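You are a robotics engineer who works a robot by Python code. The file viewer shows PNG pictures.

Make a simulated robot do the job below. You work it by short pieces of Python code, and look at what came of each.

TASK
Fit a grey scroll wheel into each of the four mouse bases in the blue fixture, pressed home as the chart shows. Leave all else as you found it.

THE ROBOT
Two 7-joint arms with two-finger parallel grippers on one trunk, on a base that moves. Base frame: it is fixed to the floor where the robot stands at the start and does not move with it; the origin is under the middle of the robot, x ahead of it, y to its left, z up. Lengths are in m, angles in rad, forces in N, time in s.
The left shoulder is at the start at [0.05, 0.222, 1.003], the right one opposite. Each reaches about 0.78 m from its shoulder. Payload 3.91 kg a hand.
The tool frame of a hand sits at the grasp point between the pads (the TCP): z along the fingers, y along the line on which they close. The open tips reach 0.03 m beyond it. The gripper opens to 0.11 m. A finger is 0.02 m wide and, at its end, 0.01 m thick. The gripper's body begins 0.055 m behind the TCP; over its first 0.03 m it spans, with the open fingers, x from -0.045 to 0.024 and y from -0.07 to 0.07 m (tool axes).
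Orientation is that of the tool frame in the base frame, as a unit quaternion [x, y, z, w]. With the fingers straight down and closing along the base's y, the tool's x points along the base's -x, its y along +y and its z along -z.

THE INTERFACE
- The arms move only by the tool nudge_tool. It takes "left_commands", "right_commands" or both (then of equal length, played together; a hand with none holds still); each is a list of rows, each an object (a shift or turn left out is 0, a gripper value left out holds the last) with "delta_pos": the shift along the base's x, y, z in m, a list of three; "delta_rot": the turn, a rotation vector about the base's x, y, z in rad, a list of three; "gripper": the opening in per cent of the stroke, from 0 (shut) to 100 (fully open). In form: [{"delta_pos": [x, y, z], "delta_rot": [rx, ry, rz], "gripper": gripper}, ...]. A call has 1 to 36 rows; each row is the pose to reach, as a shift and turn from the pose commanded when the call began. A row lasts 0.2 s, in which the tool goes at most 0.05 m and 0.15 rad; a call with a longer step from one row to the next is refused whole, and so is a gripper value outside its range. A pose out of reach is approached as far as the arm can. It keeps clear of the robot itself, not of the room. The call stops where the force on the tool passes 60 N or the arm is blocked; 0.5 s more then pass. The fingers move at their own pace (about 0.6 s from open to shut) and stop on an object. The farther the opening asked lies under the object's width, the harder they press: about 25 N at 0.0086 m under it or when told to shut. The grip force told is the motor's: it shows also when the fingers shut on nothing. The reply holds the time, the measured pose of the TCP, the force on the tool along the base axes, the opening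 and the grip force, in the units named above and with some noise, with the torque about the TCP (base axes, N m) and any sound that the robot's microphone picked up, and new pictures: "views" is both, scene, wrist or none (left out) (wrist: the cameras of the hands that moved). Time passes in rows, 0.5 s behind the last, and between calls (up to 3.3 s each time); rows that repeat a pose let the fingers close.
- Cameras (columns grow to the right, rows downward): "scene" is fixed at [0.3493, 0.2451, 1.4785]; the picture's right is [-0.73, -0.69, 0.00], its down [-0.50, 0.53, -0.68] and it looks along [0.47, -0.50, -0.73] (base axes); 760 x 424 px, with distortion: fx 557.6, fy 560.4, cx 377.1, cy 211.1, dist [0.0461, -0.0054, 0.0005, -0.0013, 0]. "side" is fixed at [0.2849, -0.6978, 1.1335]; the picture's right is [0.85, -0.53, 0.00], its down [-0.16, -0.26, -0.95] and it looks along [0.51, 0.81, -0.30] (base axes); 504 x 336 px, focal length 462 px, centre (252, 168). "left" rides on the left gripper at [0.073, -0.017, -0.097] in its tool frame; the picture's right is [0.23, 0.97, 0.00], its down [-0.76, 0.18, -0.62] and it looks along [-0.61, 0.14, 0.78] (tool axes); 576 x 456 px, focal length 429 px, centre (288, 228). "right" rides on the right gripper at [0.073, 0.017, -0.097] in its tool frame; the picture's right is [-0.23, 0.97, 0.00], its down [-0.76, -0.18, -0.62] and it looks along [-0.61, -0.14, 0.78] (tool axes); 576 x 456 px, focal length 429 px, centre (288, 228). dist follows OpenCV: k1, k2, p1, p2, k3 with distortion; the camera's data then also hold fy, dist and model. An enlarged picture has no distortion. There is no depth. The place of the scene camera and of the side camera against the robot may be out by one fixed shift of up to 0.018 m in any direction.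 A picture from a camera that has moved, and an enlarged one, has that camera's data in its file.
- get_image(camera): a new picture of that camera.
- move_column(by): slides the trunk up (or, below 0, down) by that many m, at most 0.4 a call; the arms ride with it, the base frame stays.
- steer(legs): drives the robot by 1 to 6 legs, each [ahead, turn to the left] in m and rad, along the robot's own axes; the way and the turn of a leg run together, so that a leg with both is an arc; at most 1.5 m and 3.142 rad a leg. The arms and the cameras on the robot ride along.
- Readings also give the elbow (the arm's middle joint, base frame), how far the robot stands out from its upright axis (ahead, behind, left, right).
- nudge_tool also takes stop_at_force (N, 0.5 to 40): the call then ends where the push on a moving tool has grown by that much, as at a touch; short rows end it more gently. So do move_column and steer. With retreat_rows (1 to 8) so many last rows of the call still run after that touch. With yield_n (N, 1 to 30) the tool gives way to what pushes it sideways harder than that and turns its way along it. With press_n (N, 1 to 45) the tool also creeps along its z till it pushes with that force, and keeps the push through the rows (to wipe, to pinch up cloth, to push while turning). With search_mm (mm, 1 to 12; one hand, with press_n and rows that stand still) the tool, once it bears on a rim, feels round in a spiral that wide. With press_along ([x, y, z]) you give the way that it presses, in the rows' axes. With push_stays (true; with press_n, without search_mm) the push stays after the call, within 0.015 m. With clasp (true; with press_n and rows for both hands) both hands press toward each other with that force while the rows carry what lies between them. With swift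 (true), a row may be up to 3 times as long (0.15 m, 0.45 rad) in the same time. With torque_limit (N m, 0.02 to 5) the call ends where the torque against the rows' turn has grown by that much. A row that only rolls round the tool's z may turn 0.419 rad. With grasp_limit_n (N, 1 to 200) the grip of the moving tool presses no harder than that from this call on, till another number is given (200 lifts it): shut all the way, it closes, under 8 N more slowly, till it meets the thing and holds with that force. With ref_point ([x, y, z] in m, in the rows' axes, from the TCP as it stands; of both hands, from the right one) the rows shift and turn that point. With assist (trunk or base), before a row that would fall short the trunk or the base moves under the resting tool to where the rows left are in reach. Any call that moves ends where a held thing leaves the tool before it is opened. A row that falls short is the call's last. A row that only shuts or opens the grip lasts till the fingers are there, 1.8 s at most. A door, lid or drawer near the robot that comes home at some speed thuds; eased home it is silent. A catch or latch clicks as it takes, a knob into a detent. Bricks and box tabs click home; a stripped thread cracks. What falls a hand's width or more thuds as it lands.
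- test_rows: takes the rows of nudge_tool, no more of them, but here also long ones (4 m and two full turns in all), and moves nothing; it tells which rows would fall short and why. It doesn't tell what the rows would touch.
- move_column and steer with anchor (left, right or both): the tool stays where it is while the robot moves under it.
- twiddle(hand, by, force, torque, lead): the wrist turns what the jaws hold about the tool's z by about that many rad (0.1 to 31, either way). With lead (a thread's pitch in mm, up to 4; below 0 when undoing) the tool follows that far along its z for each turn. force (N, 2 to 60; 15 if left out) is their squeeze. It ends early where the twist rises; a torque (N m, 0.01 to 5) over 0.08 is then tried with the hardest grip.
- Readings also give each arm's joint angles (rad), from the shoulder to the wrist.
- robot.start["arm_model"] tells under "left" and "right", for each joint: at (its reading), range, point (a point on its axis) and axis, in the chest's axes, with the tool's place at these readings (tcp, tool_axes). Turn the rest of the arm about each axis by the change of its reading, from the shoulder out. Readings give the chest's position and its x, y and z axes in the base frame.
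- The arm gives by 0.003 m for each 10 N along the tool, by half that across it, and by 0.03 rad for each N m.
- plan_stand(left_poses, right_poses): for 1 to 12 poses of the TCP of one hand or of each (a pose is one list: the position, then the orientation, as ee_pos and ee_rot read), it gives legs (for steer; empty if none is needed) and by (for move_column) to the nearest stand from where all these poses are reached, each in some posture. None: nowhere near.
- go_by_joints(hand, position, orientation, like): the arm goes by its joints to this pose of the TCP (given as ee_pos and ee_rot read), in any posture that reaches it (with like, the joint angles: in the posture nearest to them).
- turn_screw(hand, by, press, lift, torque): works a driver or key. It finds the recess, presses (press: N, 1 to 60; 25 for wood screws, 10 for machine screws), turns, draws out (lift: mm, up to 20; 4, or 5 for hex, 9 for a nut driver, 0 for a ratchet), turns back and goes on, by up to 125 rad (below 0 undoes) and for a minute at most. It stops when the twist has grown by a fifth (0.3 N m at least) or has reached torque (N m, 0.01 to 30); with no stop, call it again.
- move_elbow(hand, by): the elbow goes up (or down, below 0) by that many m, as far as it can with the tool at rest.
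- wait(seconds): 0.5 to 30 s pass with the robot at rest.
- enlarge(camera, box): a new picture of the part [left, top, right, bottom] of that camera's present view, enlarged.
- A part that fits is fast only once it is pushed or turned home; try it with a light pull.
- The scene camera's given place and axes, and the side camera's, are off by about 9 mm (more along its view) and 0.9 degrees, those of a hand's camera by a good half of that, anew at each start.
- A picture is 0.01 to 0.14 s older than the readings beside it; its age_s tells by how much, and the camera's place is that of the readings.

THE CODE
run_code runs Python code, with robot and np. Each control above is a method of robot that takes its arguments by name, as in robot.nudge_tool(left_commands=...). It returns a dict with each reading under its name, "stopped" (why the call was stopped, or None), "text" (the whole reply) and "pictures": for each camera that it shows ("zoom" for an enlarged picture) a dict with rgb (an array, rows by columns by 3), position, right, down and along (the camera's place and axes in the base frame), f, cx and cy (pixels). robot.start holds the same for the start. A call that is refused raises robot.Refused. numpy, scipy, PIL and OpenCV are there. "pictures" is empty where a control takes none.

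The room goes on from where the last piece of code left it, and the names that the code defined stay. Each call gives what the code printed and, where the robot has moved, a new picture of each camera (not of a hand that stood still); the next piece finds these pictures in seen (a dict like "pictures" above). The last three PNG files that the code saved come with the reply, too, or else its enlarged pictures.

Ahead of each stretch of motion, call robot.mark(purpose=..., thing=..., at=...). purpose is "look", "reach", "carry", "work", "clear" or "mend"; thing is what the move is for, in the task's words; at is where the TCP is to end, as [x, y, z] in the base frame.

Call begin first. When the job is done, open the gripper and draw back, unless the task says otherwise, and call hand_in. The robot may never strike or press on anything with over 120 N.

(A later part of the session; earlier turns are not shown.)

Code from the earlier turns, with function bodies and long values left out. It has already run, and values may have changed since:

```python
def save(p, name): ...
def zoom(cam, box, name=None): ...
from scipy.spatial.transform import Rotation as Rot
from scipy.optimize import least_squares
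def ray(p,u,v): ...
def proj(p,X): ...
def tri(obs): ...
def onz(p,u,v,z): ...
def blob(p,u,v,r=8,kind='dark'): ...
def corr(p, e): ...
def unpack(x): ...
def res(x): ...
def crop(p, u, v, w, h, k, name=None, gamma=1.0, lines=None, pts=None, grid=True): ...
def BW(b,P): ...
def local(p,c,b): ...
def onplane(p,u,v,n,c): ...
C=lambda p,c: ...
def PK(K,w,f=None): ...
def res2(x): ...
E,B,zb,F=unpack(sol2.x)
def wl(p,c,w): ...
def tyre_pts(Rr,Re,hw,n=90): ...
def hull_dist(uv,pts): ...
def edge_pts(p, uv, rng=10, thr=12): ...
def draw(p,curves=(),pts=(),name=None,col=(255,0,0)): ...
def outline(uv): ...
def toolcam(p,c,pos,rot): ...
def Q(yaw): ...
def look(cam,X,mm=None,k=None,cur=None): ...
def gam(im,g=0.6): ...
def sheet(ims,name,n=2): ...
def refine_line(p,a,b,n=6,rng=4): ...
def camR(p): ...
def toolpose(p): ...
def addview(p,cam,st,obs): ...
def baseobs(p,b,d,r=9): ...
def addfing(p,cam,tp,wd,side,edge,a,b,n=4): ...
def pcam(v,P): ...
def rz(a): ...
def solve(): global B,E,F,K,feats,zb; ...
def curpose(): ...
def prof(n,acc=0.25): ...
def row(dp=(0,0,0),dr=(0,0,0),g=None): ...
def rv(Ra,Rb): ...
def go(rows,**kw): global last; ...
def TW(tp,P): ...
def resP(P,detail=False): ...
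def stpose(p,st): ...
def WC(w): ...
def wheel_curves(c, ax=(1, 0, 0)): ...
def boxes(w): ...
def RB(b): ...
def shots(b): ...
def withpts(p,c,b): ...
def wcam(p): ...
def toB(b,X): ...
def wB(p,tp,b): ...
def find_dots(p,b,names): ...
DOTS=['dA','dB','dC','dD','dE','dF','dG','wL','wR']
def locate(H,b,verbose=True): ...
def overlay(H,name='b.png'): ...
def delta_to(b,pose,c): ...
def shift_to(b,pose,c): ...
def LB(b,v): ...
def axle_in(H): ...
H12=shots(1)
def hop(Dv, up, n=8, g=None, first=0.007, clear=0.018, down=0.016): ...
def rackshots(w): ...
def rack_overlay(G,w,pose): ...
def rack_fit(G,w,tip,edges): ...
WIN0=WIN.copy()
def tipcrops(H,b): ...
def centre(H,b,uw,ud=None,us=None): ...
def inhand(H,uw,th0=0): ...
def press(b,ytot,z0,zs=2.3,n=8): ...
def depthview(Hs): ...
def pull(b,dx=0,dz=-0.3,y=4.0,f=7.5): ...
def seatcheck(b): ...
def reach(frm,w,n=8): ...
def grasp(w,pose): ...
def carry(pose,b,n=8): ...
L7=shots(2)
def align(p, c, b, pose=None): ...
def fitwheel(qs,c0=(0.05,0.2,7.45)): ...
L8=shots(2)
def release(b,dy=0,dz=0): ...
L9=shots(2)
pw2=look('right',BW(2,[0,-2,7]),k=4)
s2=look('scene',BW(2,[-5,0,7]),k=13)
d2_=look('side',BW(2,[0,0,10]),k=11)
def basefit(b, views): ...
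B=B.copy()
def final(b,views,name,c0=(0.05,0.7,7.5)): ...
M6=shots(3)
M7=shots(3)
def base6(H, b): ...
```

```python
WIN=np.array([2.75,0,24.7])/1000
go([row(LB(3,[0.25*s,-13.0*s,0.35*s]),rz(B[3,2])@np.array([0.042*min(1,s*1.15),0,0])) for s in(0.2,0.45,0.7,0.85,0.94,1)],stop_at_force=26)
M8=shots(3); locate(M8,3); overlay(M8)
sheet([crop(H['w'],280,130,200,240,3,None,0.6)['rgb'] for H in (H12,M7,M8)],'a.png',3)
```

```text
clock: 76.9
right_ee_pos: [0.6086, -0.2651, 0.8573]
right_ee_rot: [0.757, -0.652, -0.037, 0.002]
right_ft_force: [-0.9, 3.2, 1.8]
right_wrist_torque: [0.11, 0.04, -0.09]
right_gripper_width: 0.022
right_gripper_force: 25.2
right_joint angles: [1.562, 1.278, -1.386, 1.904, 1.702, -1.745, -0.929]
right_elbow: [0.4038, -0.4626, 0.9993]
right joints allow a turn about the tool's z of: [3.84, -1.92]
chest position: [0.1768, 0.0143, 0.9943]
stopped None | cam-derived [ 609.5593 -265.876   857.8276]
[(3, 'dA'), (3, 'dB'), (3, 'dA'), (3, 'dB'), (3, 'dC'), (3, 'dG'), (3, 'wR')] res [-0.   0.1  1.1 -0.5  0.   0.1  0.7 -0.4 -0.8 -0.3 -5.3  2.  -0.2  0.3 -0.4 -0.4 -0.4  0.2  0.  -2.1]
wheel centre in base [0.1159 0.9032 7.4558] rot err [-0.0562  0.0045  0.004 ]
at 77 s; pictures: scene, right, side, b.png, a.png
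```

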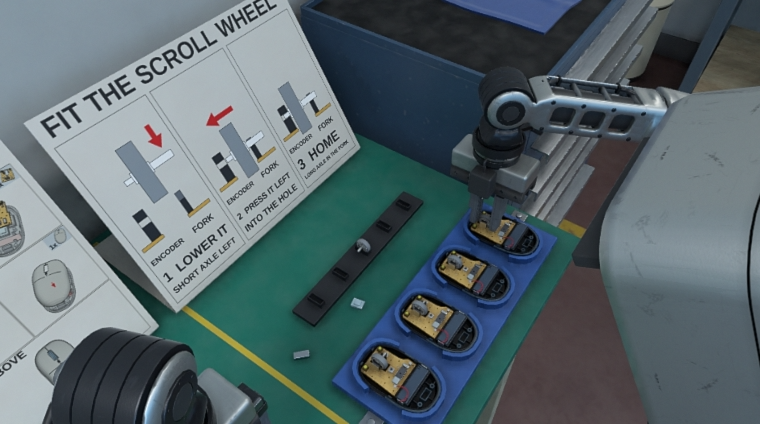

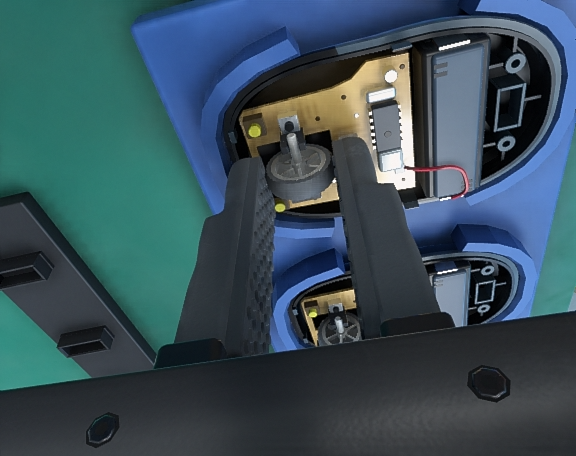

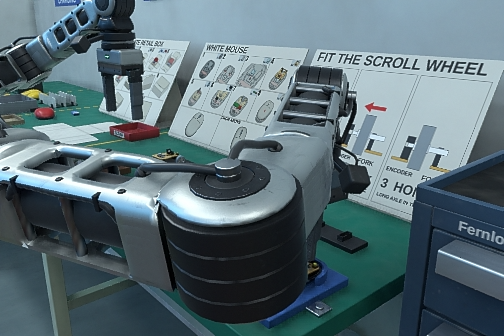

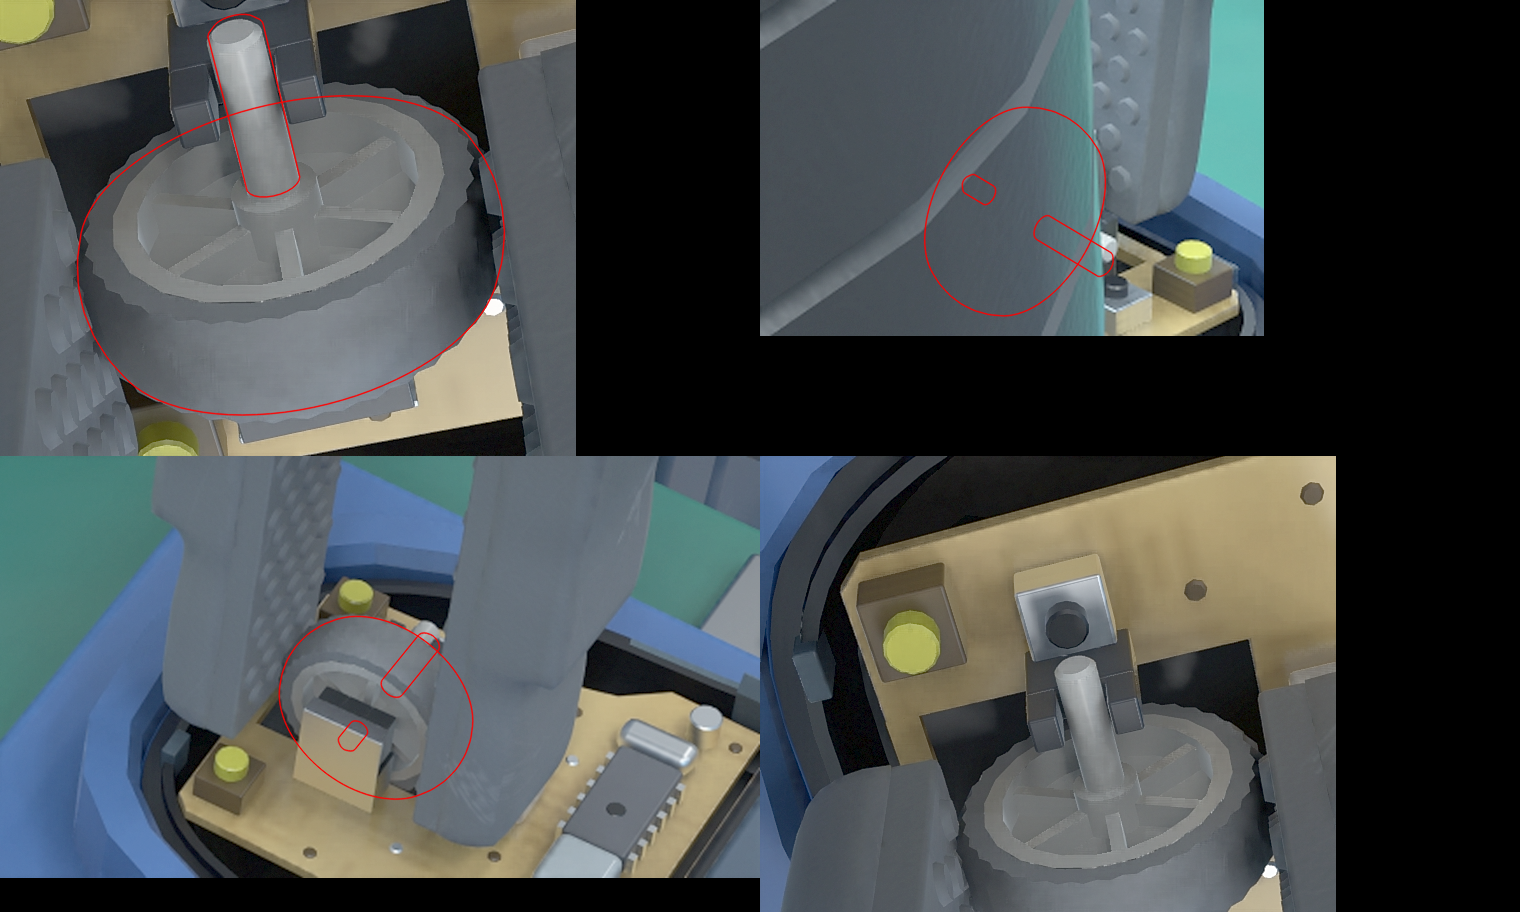

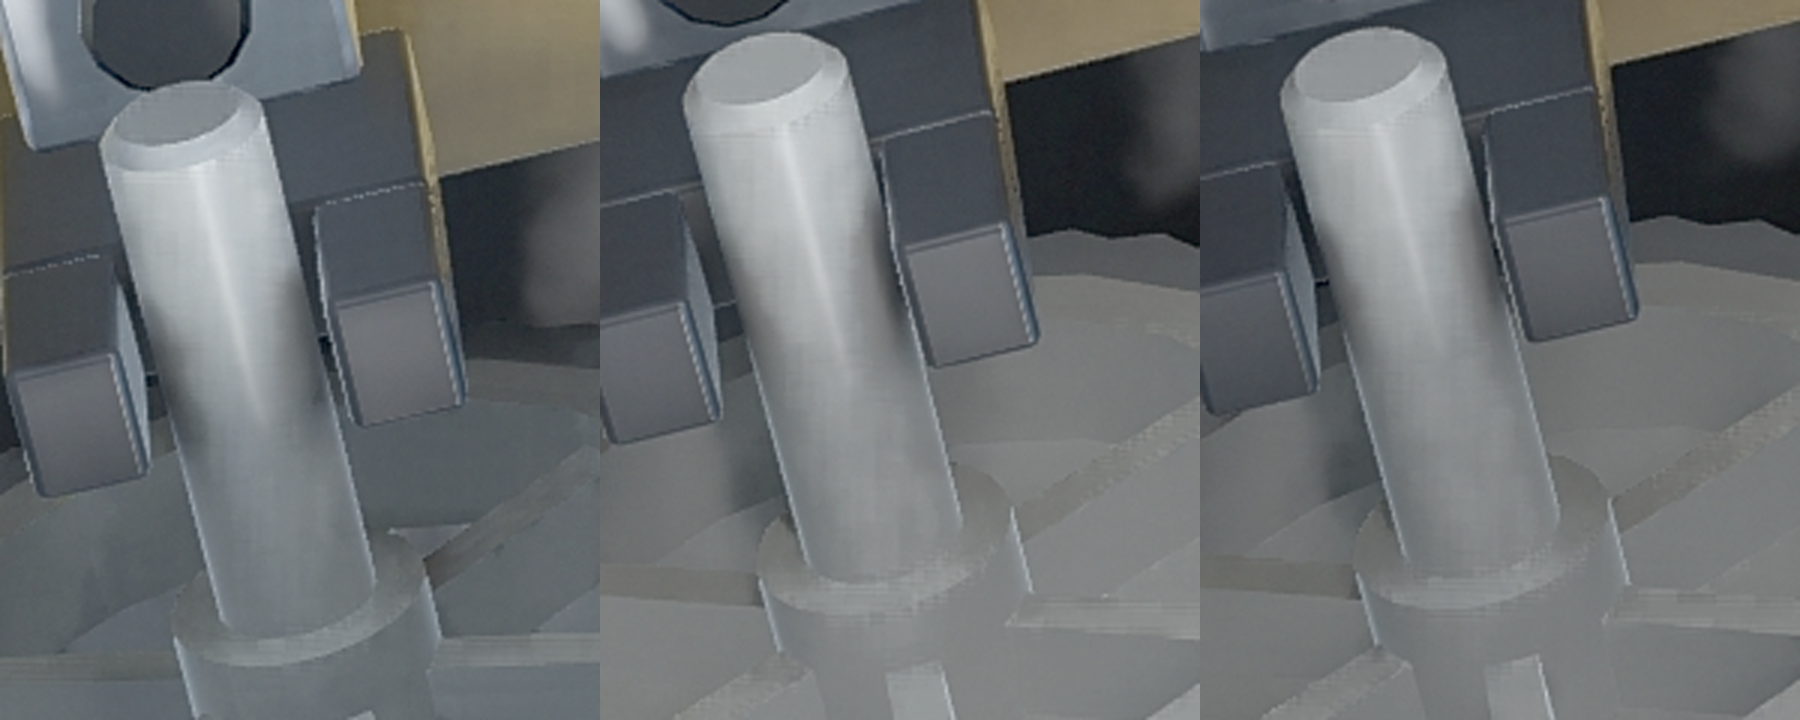

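```python
def release(b,dy=0,dz=0,rx=0):
    robot.mark(purpose='clear',thing='grey scroll wheel',at=[float(v) for v in BW(b,[0.1,0.8,7.4])-RB(b)@WIN+[0,0,0.019]])
    o=LB(b,[0,dy,dz]); R_=rz(B[b,2])@np.array([rx,0,0])
    go([row(o),row(o,g=29),row(o+[0,0,0.007],R_*0.3,g=31),row(o+[0,0,0.020],R_,g=33)])
release(3,1.2,0,-0.044)
WIN=WIN0.copy()
s3_=look('scene',BW(3,[-5,0,7]),k=13); pw3=look('right',BW(3,[0,-2,7]),k=4)
basefit(3,[(s3_,'scene',None)])
M9=shots(3); pt,Rt=locate(M9,3); sheet(seatcheck(3)[:1],'b.png',1)
final(3,[(s3_,'scene',None),(pw3,'right',M9['pose'])],'a.png')
```

```text
clock: 78.4
right_ee_pos: [0.6095, -0.2667, 0.8755]
right_ee_rot: [0.757, -0.653, -0.017, 0.018]
right_ft_force: [-0.2, -0.1, -1.0]
right_wrist_torque: [0.03, -0.01, 0.02]
right_gripper_width: 0.0364
right_gripper_force: 0.0
right_joint angles: [1.599, 1.248, -1.367, 1.901, 1.689, -1.824, -0.897]
right_elbow: [0.4117, -0.4553, 1.0016]
right joints allow a turn about the tool's z of: [3.84, -2.094]
chest position: [0.1769, 0.0139, 0.9943]
stopped None | cam-derived [ 610.6657 -266.4993  874.7122]
base shift [ 0.1003 -0.2781 -3.9618] rms 0.09682792361051627 7
[(3, 'dA'), (3, 'dB'), (3, 'wL'), (3, 'dA'), (3, 'dB'), (3, 'dC'), (3, 'dD'), (3, 'wL'), (3, 'wR'), (2, 'dA'), (2, 'dB'), (2, 'dE'), (2, 'dF'), (2, 'wR')] res [-0.4 -0.3 -0.1  0.3  0.1  0.  -0.3 -0.2 -0.   0.1  0.3  0.1 -0.2  0.1 -0.2 -0.3  0.6  0.2  0.1 -0.1  0.1  0.5  0.   0.2  0.2 -0.   0.  -0.8 -0.1
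 -1.   0.6 -0.2  0.1  0.7]
wheel centre in base [ 1.0141 -0.176  25.7019] rot err [-0.0032  0.0015  0.0001]
base shift [ 0.1003 -0.2781 -3.9618] rms 0.09682792361051627 7
scene 7 [-0.0112 -0.0519] [0.0877 0.1051]
right 4 [ 0.0291 -0.0924] [0.254  0.3361]
wheel centre [0.0381 0.821  7.5001]
at 78 s; pictures: scene, right, side, b.png, a.png
```

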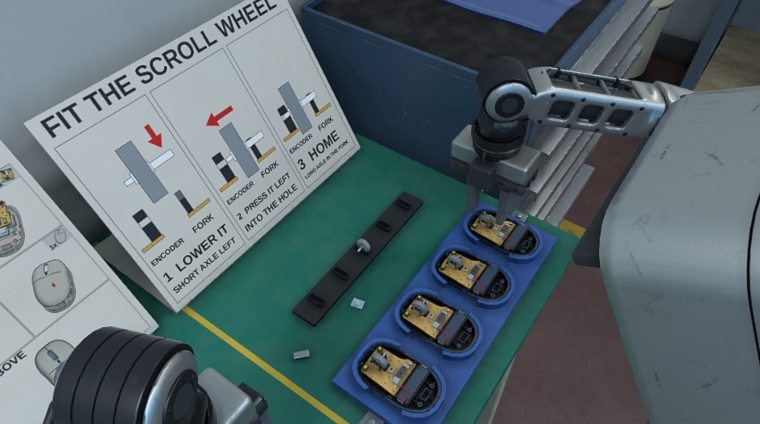

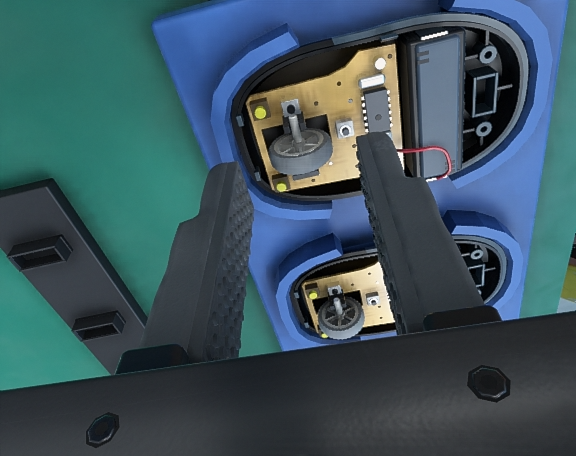

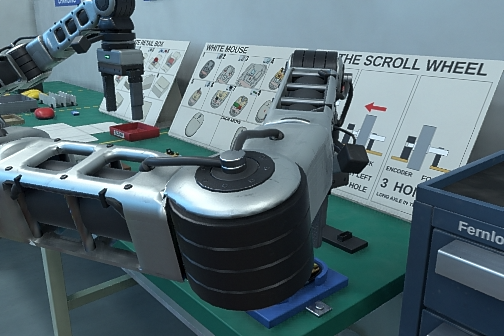

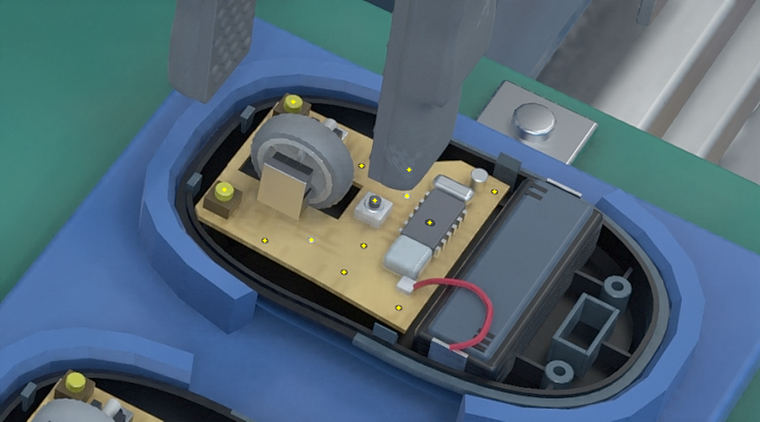

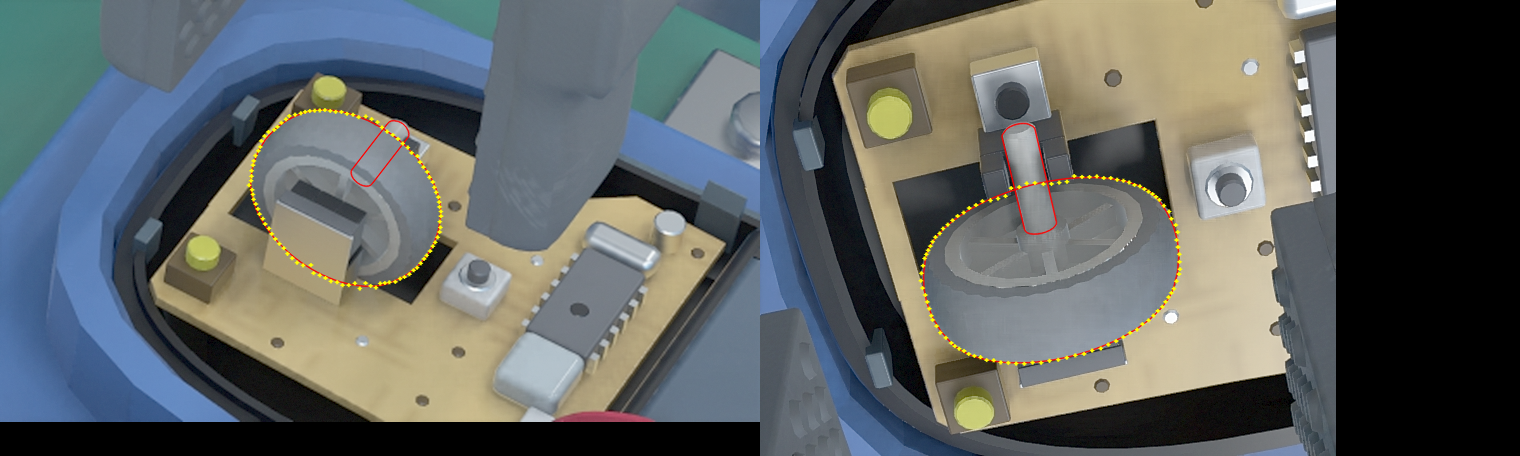

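```python
locate(L9,2,False)
qs=[align(s2,'scene',2),align(d2_,'side',2),align(pw2,'right',2,L9['pose'])]
n3=look('right',BW(2,[0,-6,6]),k=8); qs.append(wB(n3,M9['pose'],2))
cc=[crop(q,*proj(q,[0,-10,7.5]),*( (160,160,3) if i==3 else (80,80,6)),None,0.7) for i,q in enumerate(qs)]
sheet([draw(c,pts=[proj(c,[0.05,-12.6,7.5])]) for c in cc],'a.png',4)
```

```text
scene 7 [-0.0217  0.0815] [0.0933 0.1145]
side 5 [0.1282 0.1303] [0.146  0.1056]
right 6 [-0.0329 -0.0708] [0.2415 0.2744]
at 78 s; pictures: a.png
```

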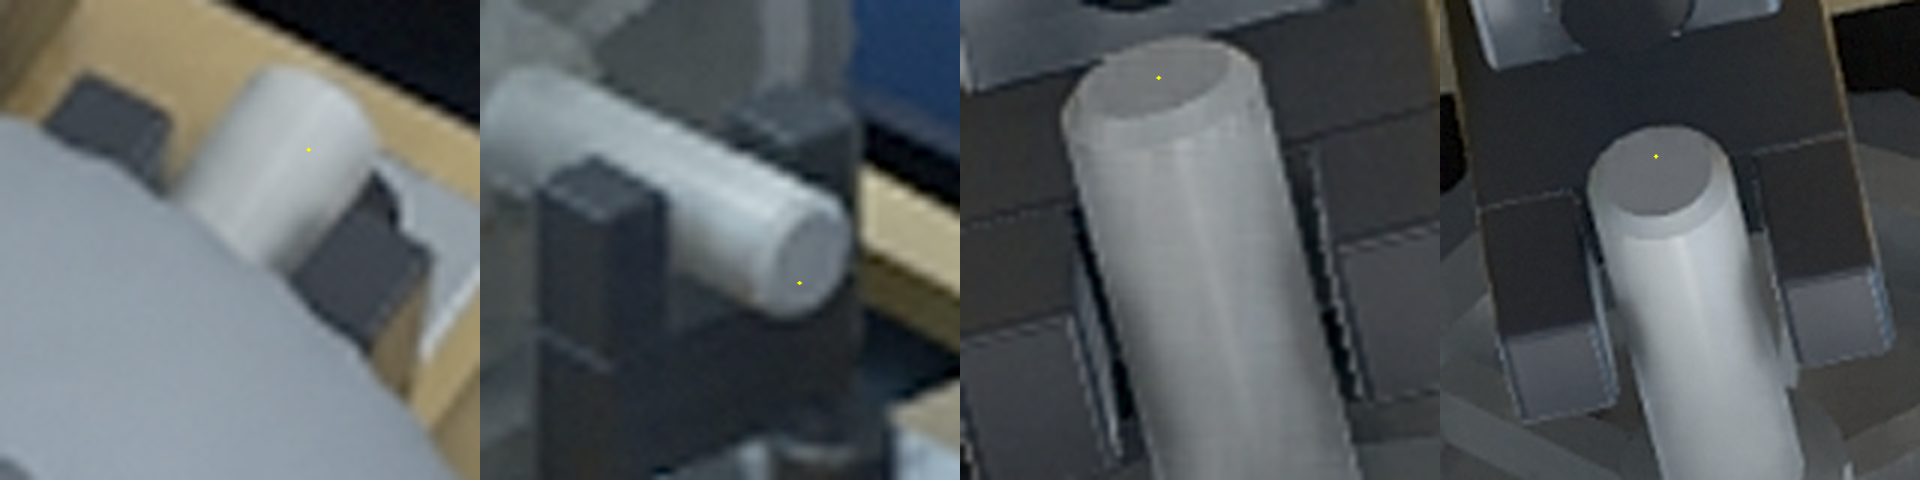

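```python
print(tri([(cc[1],810-480,260),(cc[2],1157-960,79),(cc[3],1659-1440,171)]))
for b in(0,1): basefit(b,[(look('scene',BW(b,[-5,0,7]),k=13),'scene',None)])
```

```text
(array([  0.0444, -12.9127,   8.1833]), [0.0231, 0.0252, 0.0169])
base shift [0.0048 0.0147 2.0624] rms 0.12719177944682522 6
base shift [ 0.0519 -0.0217  0.0554] rms 0.1510007198721388 7
at 78 s; pictures: 678_zoom.png, 680_zoom.png
```

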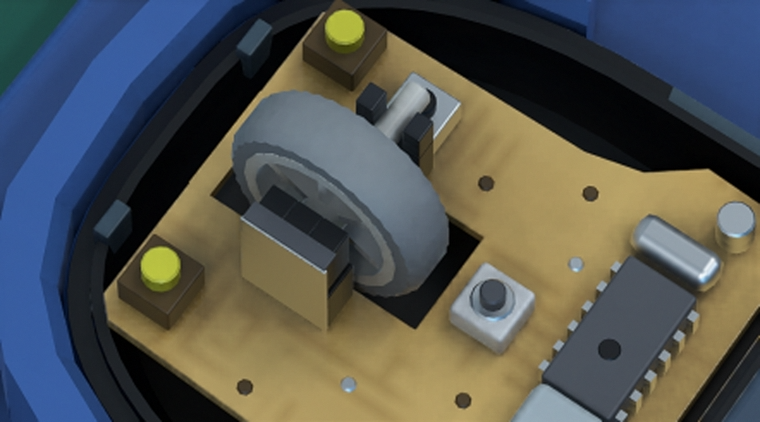

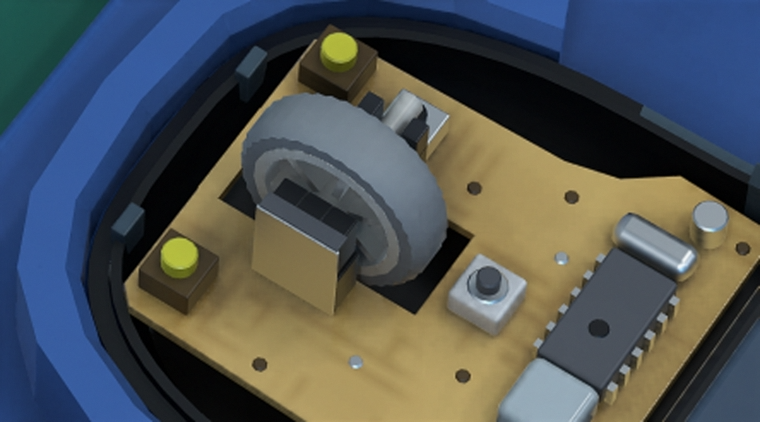

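```python
def regrip(frm,b,c,n=6):
    tgt=BW(b,c)-RB(b)@WIN0
    robot.mark(purpose='mend',thing='grey scroll wheel',at=[float(v) for v in tgt])
    go(hop(tgt+[0,0,0.006]-frm,0.008,n,clear=0,down=0.015)[2:])
    H=shots(b); pose=locate(H,b)
    D=BW(b,c)-(pose[0]+pose[1]@WIN0); print(D*1000)
    return H,D
H,D=regrip(pt,2,[0.05,0.75,7.9])
overlay(H); N1=H
```

```text
clock: 80.4
right_ee_pos: [0.5948, -0.1711, 0.8628]
right_ee_rot: [0.757, -0.653, -0.017, 0.018]
right_ft_force: [0.6, -1.0, 0.2]
right_wrist_torque: [0.0, 0.01, -0.02]
right_gripper_width: 0.0364
right_gripper_force: 0.1
right_joint angles: [1.599, 1.035, -1.403, 1.998, 1.709, -1.765, -0.586]
right_elbow: [0.4623, -0.4156, 1.0058]
right joints allow a turn about the tool's z of: [3.491, -2.443]
chest position: [0.1779, 0.0127, 0.9938]
stopped None | cam-derived [ 594.3807 -172.3967  862.8144]
[(2, 'dA'), (2, 'dB'), (2, 'wL'), (2, 'dA'), (2, 'dB'), (2, 'dC'), (2, 'wL'), (2, 'wR'), (1, 'dA'), (1, 'wR')] res [-0.7  0.1 -0.5  0.2  0.9 -0.3 -0.3 -0.  -0.4 -0.   0.3 -0.3  0.8 -0.6  1.5  1.2 -0.4  0.2 -0.1 -0.2 -0.  -0.1 -0.  -0.2  0.   0.1]
wheel centre in base [-0.6347  1.7783 12.8741] rot err [-0.0031  0.0016  0.0127]
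[ 0.8359 -0.9097 -4.9741]
at 80 s; pictures: scene, right, side, b.png
```

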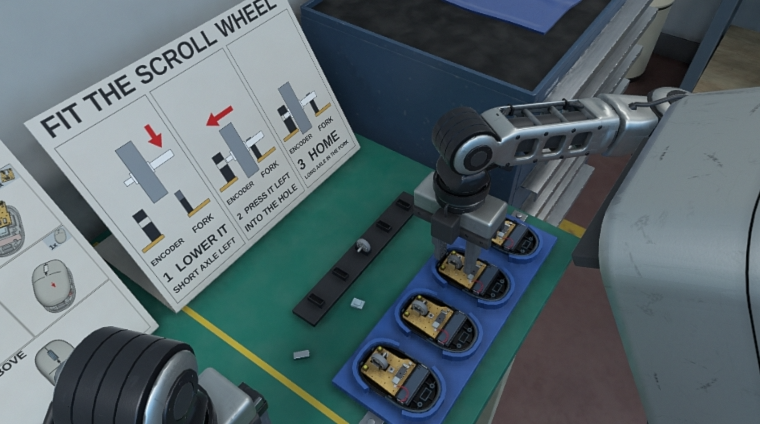

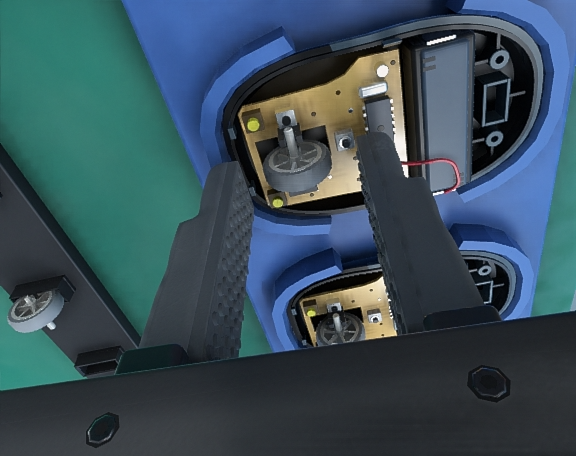

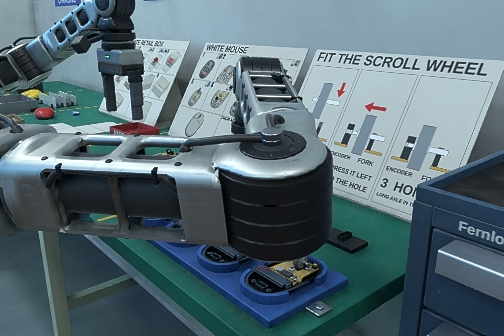

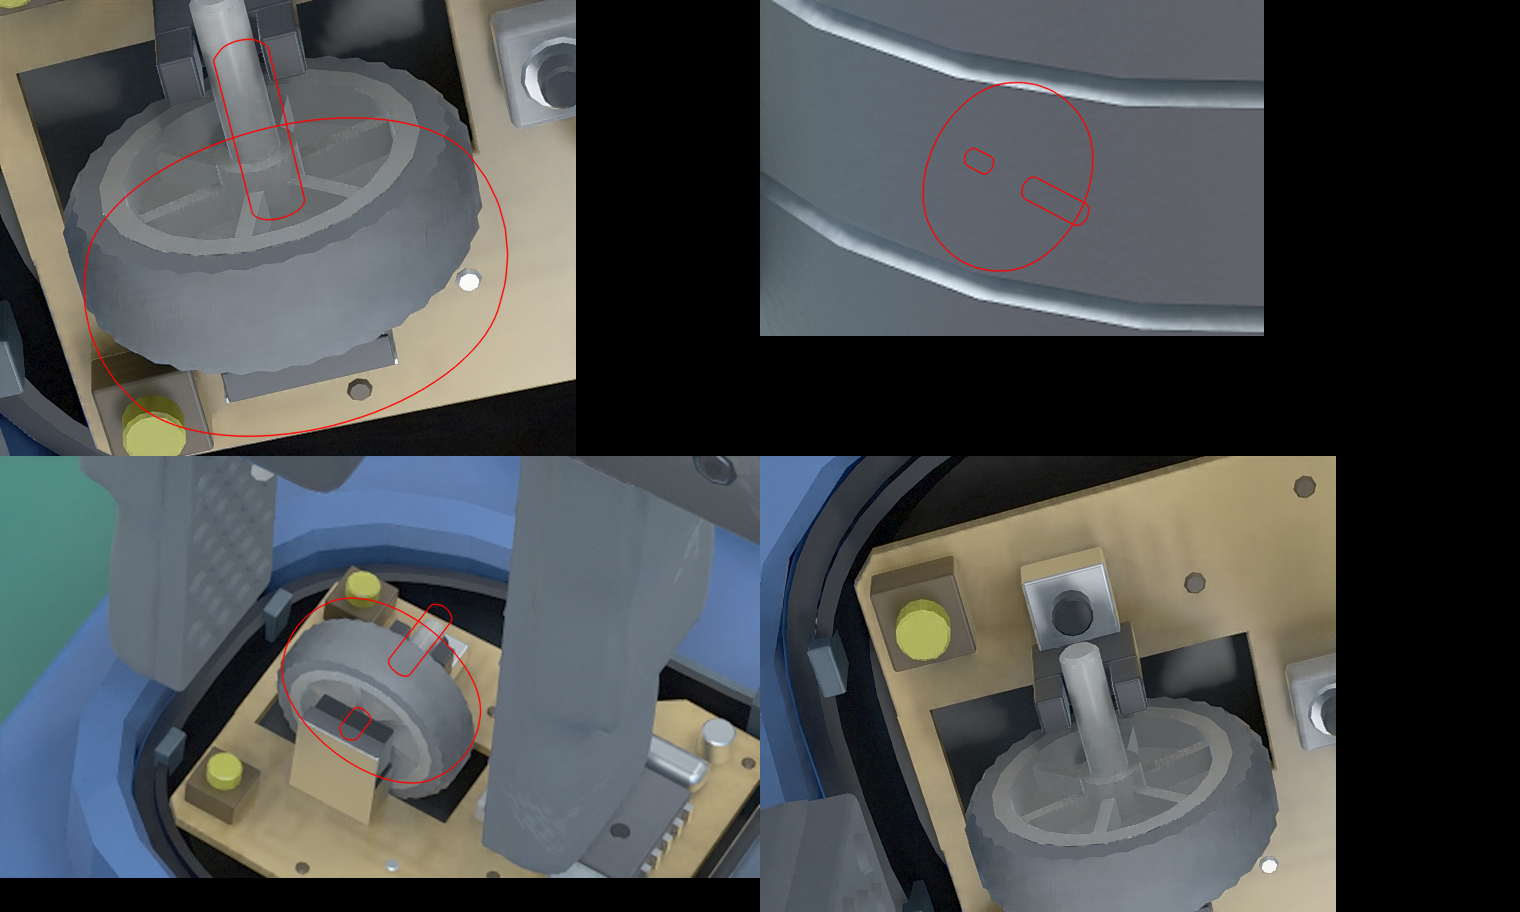

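```python
def close_on(D):
    return go([row(D*[0.8,0.8,0.55],g=33),row(D,g=31),row(D,g=24),row(D,g=0)])
r=close_on(D)
N2=shots(2)
if 0.021<r['right_gripper_width']<0.023 and np.linalg.norm(r['right_ft_force'])<6:
    go([row(LB(2,[0,1.8*s,-1.7*s]),rz(B[2,2])@np.array([0.04*s,0,0])) for s in(0.35,0.7,1)],stop_at_force=12)
N3=shots(2); locate(N3,2); overlay(N3)
sheet([crop(H['w'],280,130,200,240,3,None,0.6)['rgb'] for H in (M8,N2,N3)],'a.png',3)
```

```text
clock: 81.6
right_ee_pos: [0.5942, -0.1721, 0.8582]
right_ee_rot: [0.756, -0.654, -0.017, 0.017]
right_ft_force: [0.4, 0.6, 0.0]
right_mean force: [0.62, -0.28, 0.21]
right_wrist_torque: [0.03, -0.03, -0.02]
right_gripper_width: 0.0219
right_gripper_force: 25.5
right_joint angles: [1.59, 1.038, -1.405, 2.0, 1.698, -1.756, -0.59]
right_elbow: [0.4619, -0.42, 1.0001]
right joints allow a turn about the tool's z of: [3.491, -2.269]
chest position: [0.178, 0.0127, 0.9938]
stopped None | cam-derived [ 596.5885 -172.2104  858.0092]
clock: 82.6
right_ee_pos: [0.5944, -0.1722, 0.8578]
right_ee_rot: [0.756, -0.653, -0.029, 0.011]
right_ft_force: [0.3, -6.9, 0.4]
right_wrist_torque: [-0.24, 0.0, 0.06]
right_gripper_width: 0.0219
right_gripper_force: 25.2
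right_joint angles: [1.581, 1.047, -1.398, 1.995, 1.712, -1.742, -0.606]
right_elbow: [0.4608, -0.4203, 0.9998]
right joints allow a turn about the tool's z of: [3.665, -2.269]
chest position: [0.1779, 0.0122, 0.9938]
stopped None | cam-derived [ 594.3581 -173.2504  858.533 ]
[(2, 'dA'), (2, 'dA'), (2, 'dB'), (2, 'dC'), (2, 'dG'), (2, 'wR')] res [ 0.3 -0.7  0.4 -0.2 -0.3 -0.4 -2.9  0.6  1.6  6.5 -0.3 -0.   0.7 -0.5 -0.8  0.4  0.3  0. ]
wheel centre in base [0.1281 0.9166 7.4673] rot err [-0.0288 -0.0001  0.0112]
at 83 s; pictures: scene, right, side, b.png, a.png
```

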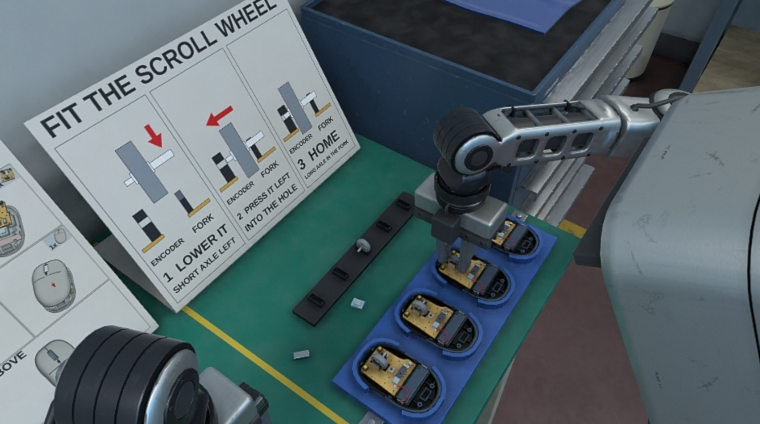

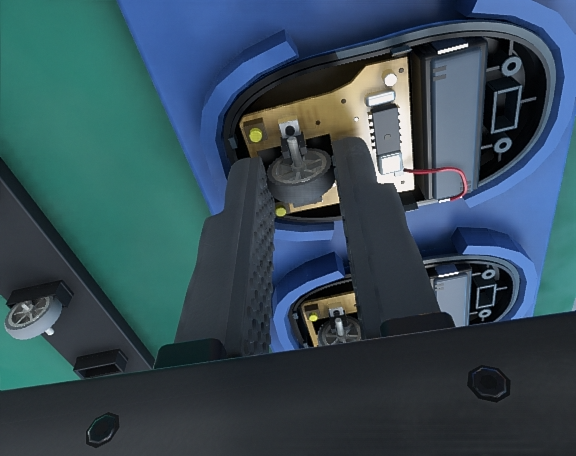

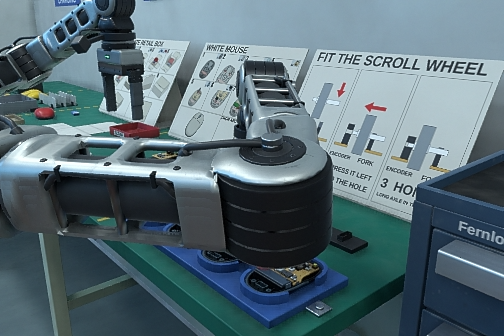

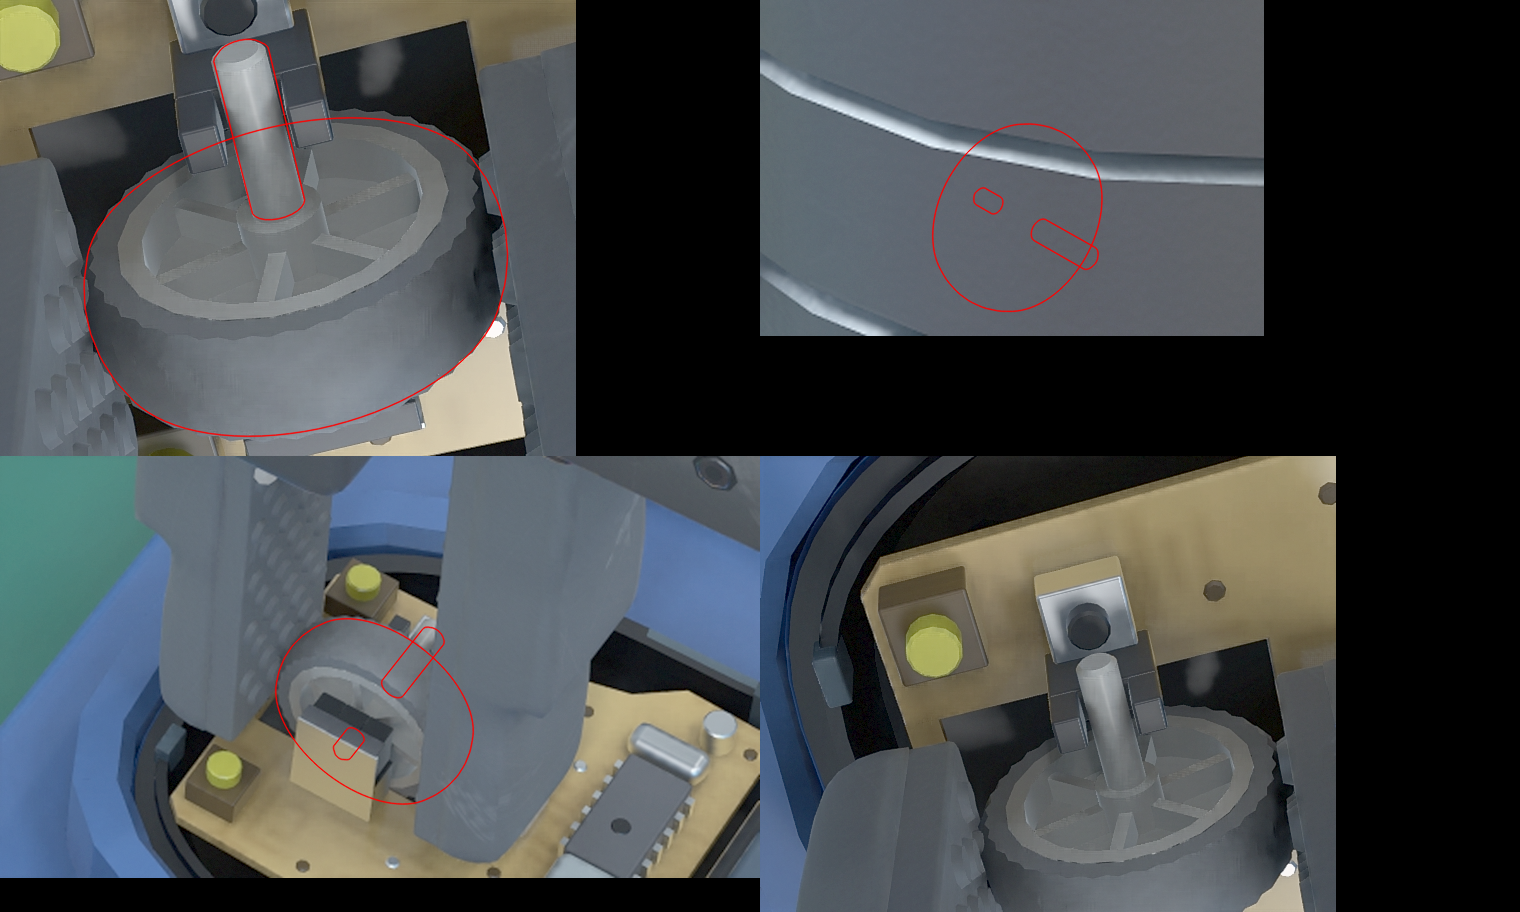

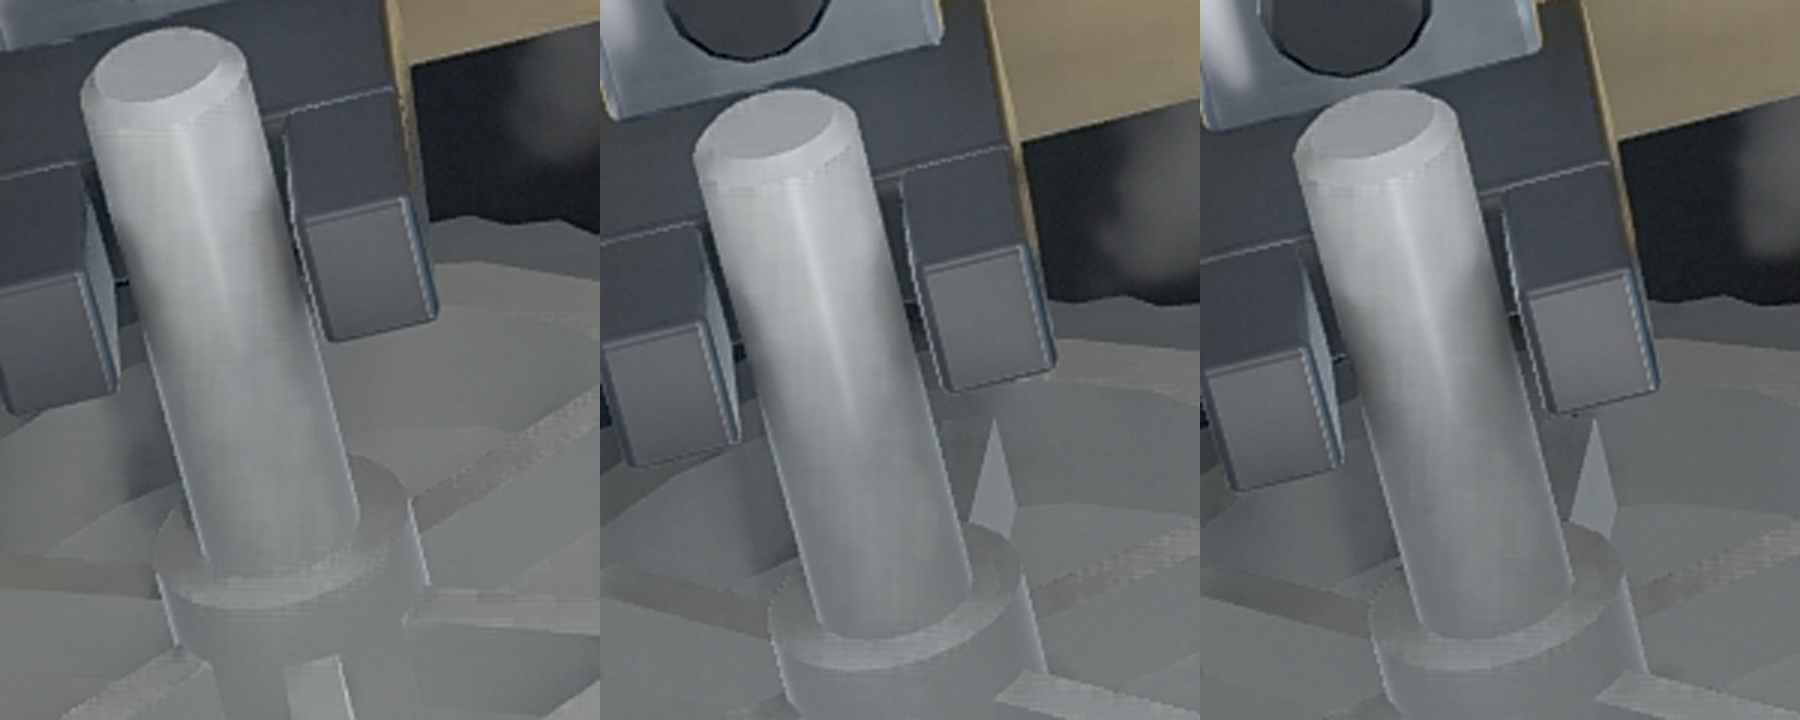

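```python
release(2,-2.2,0.3,-0.04)
def after(b):
    s_=look('scene',BW(b,[-5,0,7]),k=13); w_=look('right',BW(b,[0,-2,7]),k=4)
    basefit(b,[(s_,'scene',None)])
    H=shots(b); locate(H,b); sheet(seatcheck(b),'b.png',2)
    final(b,[(s_,'scene',None),(w_,'right',H['pose'])],'a.png')
    return H
N4=after(2); pt,Rt=N4['pose']
```

```text
clock: 84.2
right_ee_pos: [0.5943, -0.1726, 0.8787]
right_ee_rot: [0.757, -0.653, -0.018, 0.018]
right_ft_force: [-0.9, 0.0, -0.1]
right_wrist_torque: [0.01, -0.01, 0.0]
right_gripper_width: 0.0368
right_gripper_force: 0.1
right_joint angles: [1.621, 1.028, -1.375, 1.983, 1.737, -1.803, -0.592]
right_elbow: [0.464, -0.4171, 1.0051]
right joints allow a turn about the tool's z of: [3.491, -2.443]
chest position: [0.1779, 0.0127, 0.9938]
stopped None | cam-derived [ 596.4299 -173.6341  878.4612]
base shift [-0.0007  0.0868  3.2675] rms 0.12596120145261677 4
[(2, 'dA'), (2, 'dB'), (2, 'wL'), (2, 'dA'), (2, 'dB'), (2, 'dC'), (2, 'dD'), (2, 'dE'), (2, 'wL'), (2, 'wR'), (1, 'dA'), (1, 'dE'), (1, 'dF'), (1, 'wR')] res [-0.6  0.2 -0.5  0.   0.8 -0.2 -0.4 -0.1 -0.3  0.1  0.1 -0.5  0.3  0.4  0.3  0.4  0.7 -0.4  0.8  0.6 -0.4 -0.1 -0.1  0.3  0.1  0.3 -0.3 -1.  -0.6
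  0.1  0.2 -0.2  0.   0.1]
wheel centre in base [ 0.3818  0.7535 28.8306] rot err [-0.0035  0.0035  0.0054]
base shift [0.0022 0.0745 3.1105] rms 0.06084225675849862 4
scene 4 [0.0129 0.0068] [0.0765 0.0394]
right 6 [-0.1897 -0.1416] [0.3266 0.2104]
wheel centre [0.0554 0.7272 7.511 ]
at 84 s; pictures: scene, right, side, b.png, a.png
```

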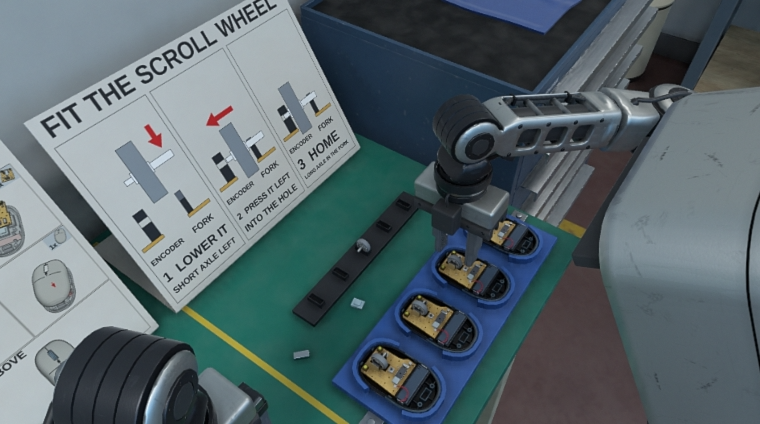

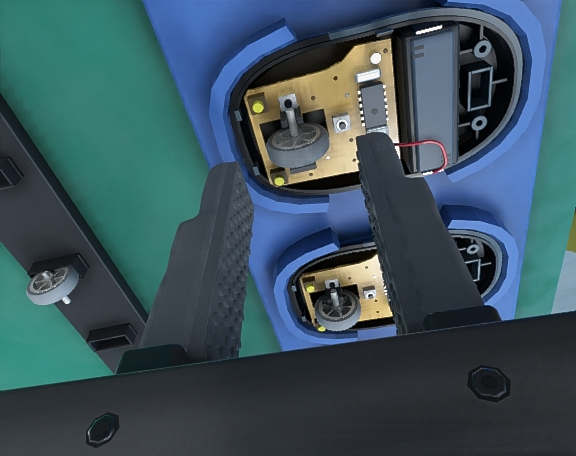

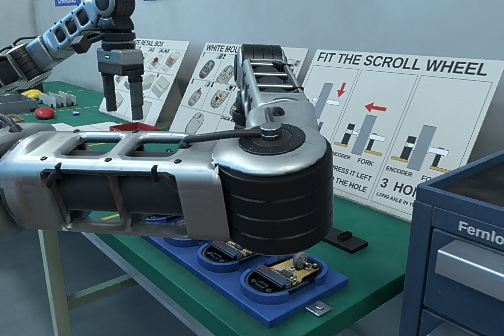

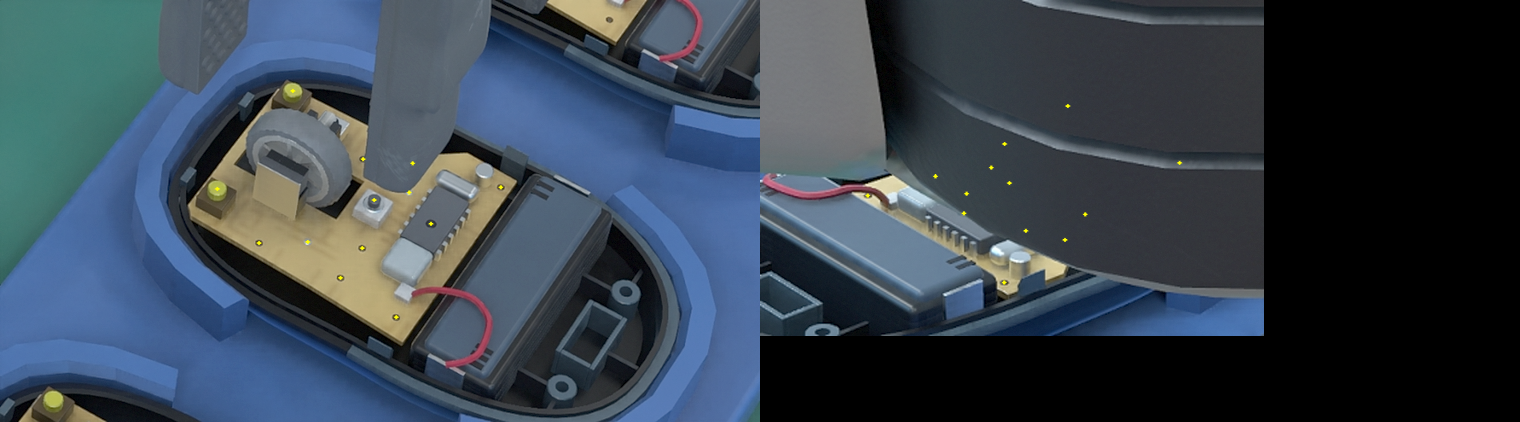

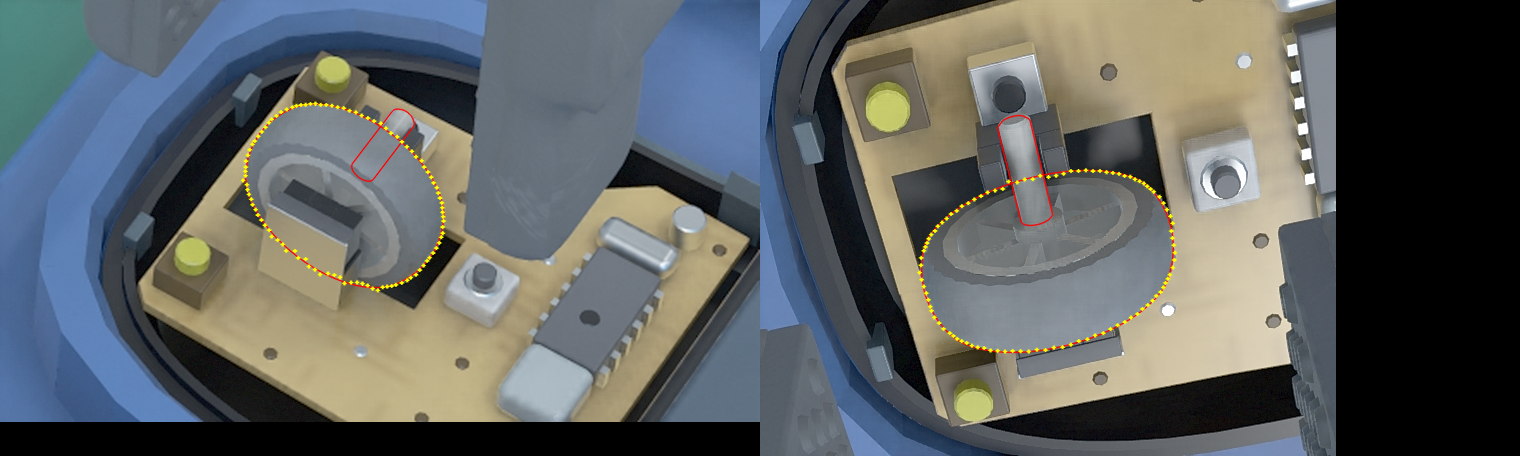

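```python
O1,D=regrip(pt,1,[0.05,0.0,7.6])
assert np.linalg.norm(D[:2])<0.0025 and -0.008<D[2]<-0.003
r=close_on(D)
O2=shots(1); locate(O2,1); overlay(O2)
```

```text
clock: 86.2
right_ee_pos: [0.5815, -0.0808, 0.8611]
right_ee_rot: [0.757, -0.653, -0.018, 0.018]
right_ft_force: [-0.4, -0.4, 0.3]
right_wrist_torque: [-0.02, 0.0, -0.01]
right_gripper_width: 0.0368
right_gripper_force: 0.1
right_joint angles: [1.607, 0.761, -1.422, 1.97, 1.712, -1.735, -0.346]
right_elbow: [0.5152, -0.3547, 1.008]
right joints allow a turn about the tool's z of: [3.316, -2.618]
chest position: [0.1775, 0.0132, 0.9938]
stopped None | cam-derived [581.7768 -80.7945 862.8892]
[(1, 'dA'), (1, 'dB'), (1, 'wL'), (1, 'dA'), (1, 'dB'), (1, 'dC'), (1, 'wL'), (1, 'wR'), (0, 'dA'), (0, 'dB')] res [-0.9  0.2 -0.5  0.2  1.  -1.4 -0.6  0.3 -0.2  0.   0.7 -0.2  0.8 -0.8  1.6  1.2 -0.4  0.  -0.3  0.3  0.1 -0.3 -0.8 -0.4  0.1 -0.5]
wheel centre in base [ 0.666  -0.1862 11.7892] rot err [-0.0036  0.0032  0.0012]
[-0.6368  0.0932 -4.1892]
clock: 87.3
right_ee_pos: [0.5824, -0.08, 0.858]
right_ee_rot: [0.757, -0.653, -0.018, 0.018]
right_ft_force: [-0.6, 0.6, 1.1]
right_mean force: [-0.17, -0.07, -0.25]
right_wrist_torque: [-0.03, -0.01, -0.01]
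right_gripper_width: 0.0218
right_gripper_force: 24.5
right_joint angles: [1.599, 0.761, -1.426, 1.976, 1.703, -1.728, -0.342]
right_elbow: [0.514, -0.3516, 1.0066]
right joints allow a turn about the tool's z of: [3.316, -2.618]
chest position: [0.1775, 0.0132, 0.9938]
stopped None | cam-derived [580.809  -81.0952 856.6875]
[(1, 'dA'), (1, 'wL'), (1, 'dA'), (1, 'dB'), (1, 'dC'), (1, 'dG'), (1, 'wL'), (1, 'wR')] res [-0.9  0.4  0.2 -0.8 -0.7  0.2 -0.1  0.2  0.1  0.   0.6  0.6  0.7 -0.7  0.4 -0.1  0.5  0.3  0.7 -0.1  0.2  0.7]
wheel centre in base [0.1092 0.4828 7.8815] rot err [-0.0001  0.002   0.0019]
at 87 s; pictures: scene, right, side, b.png
```

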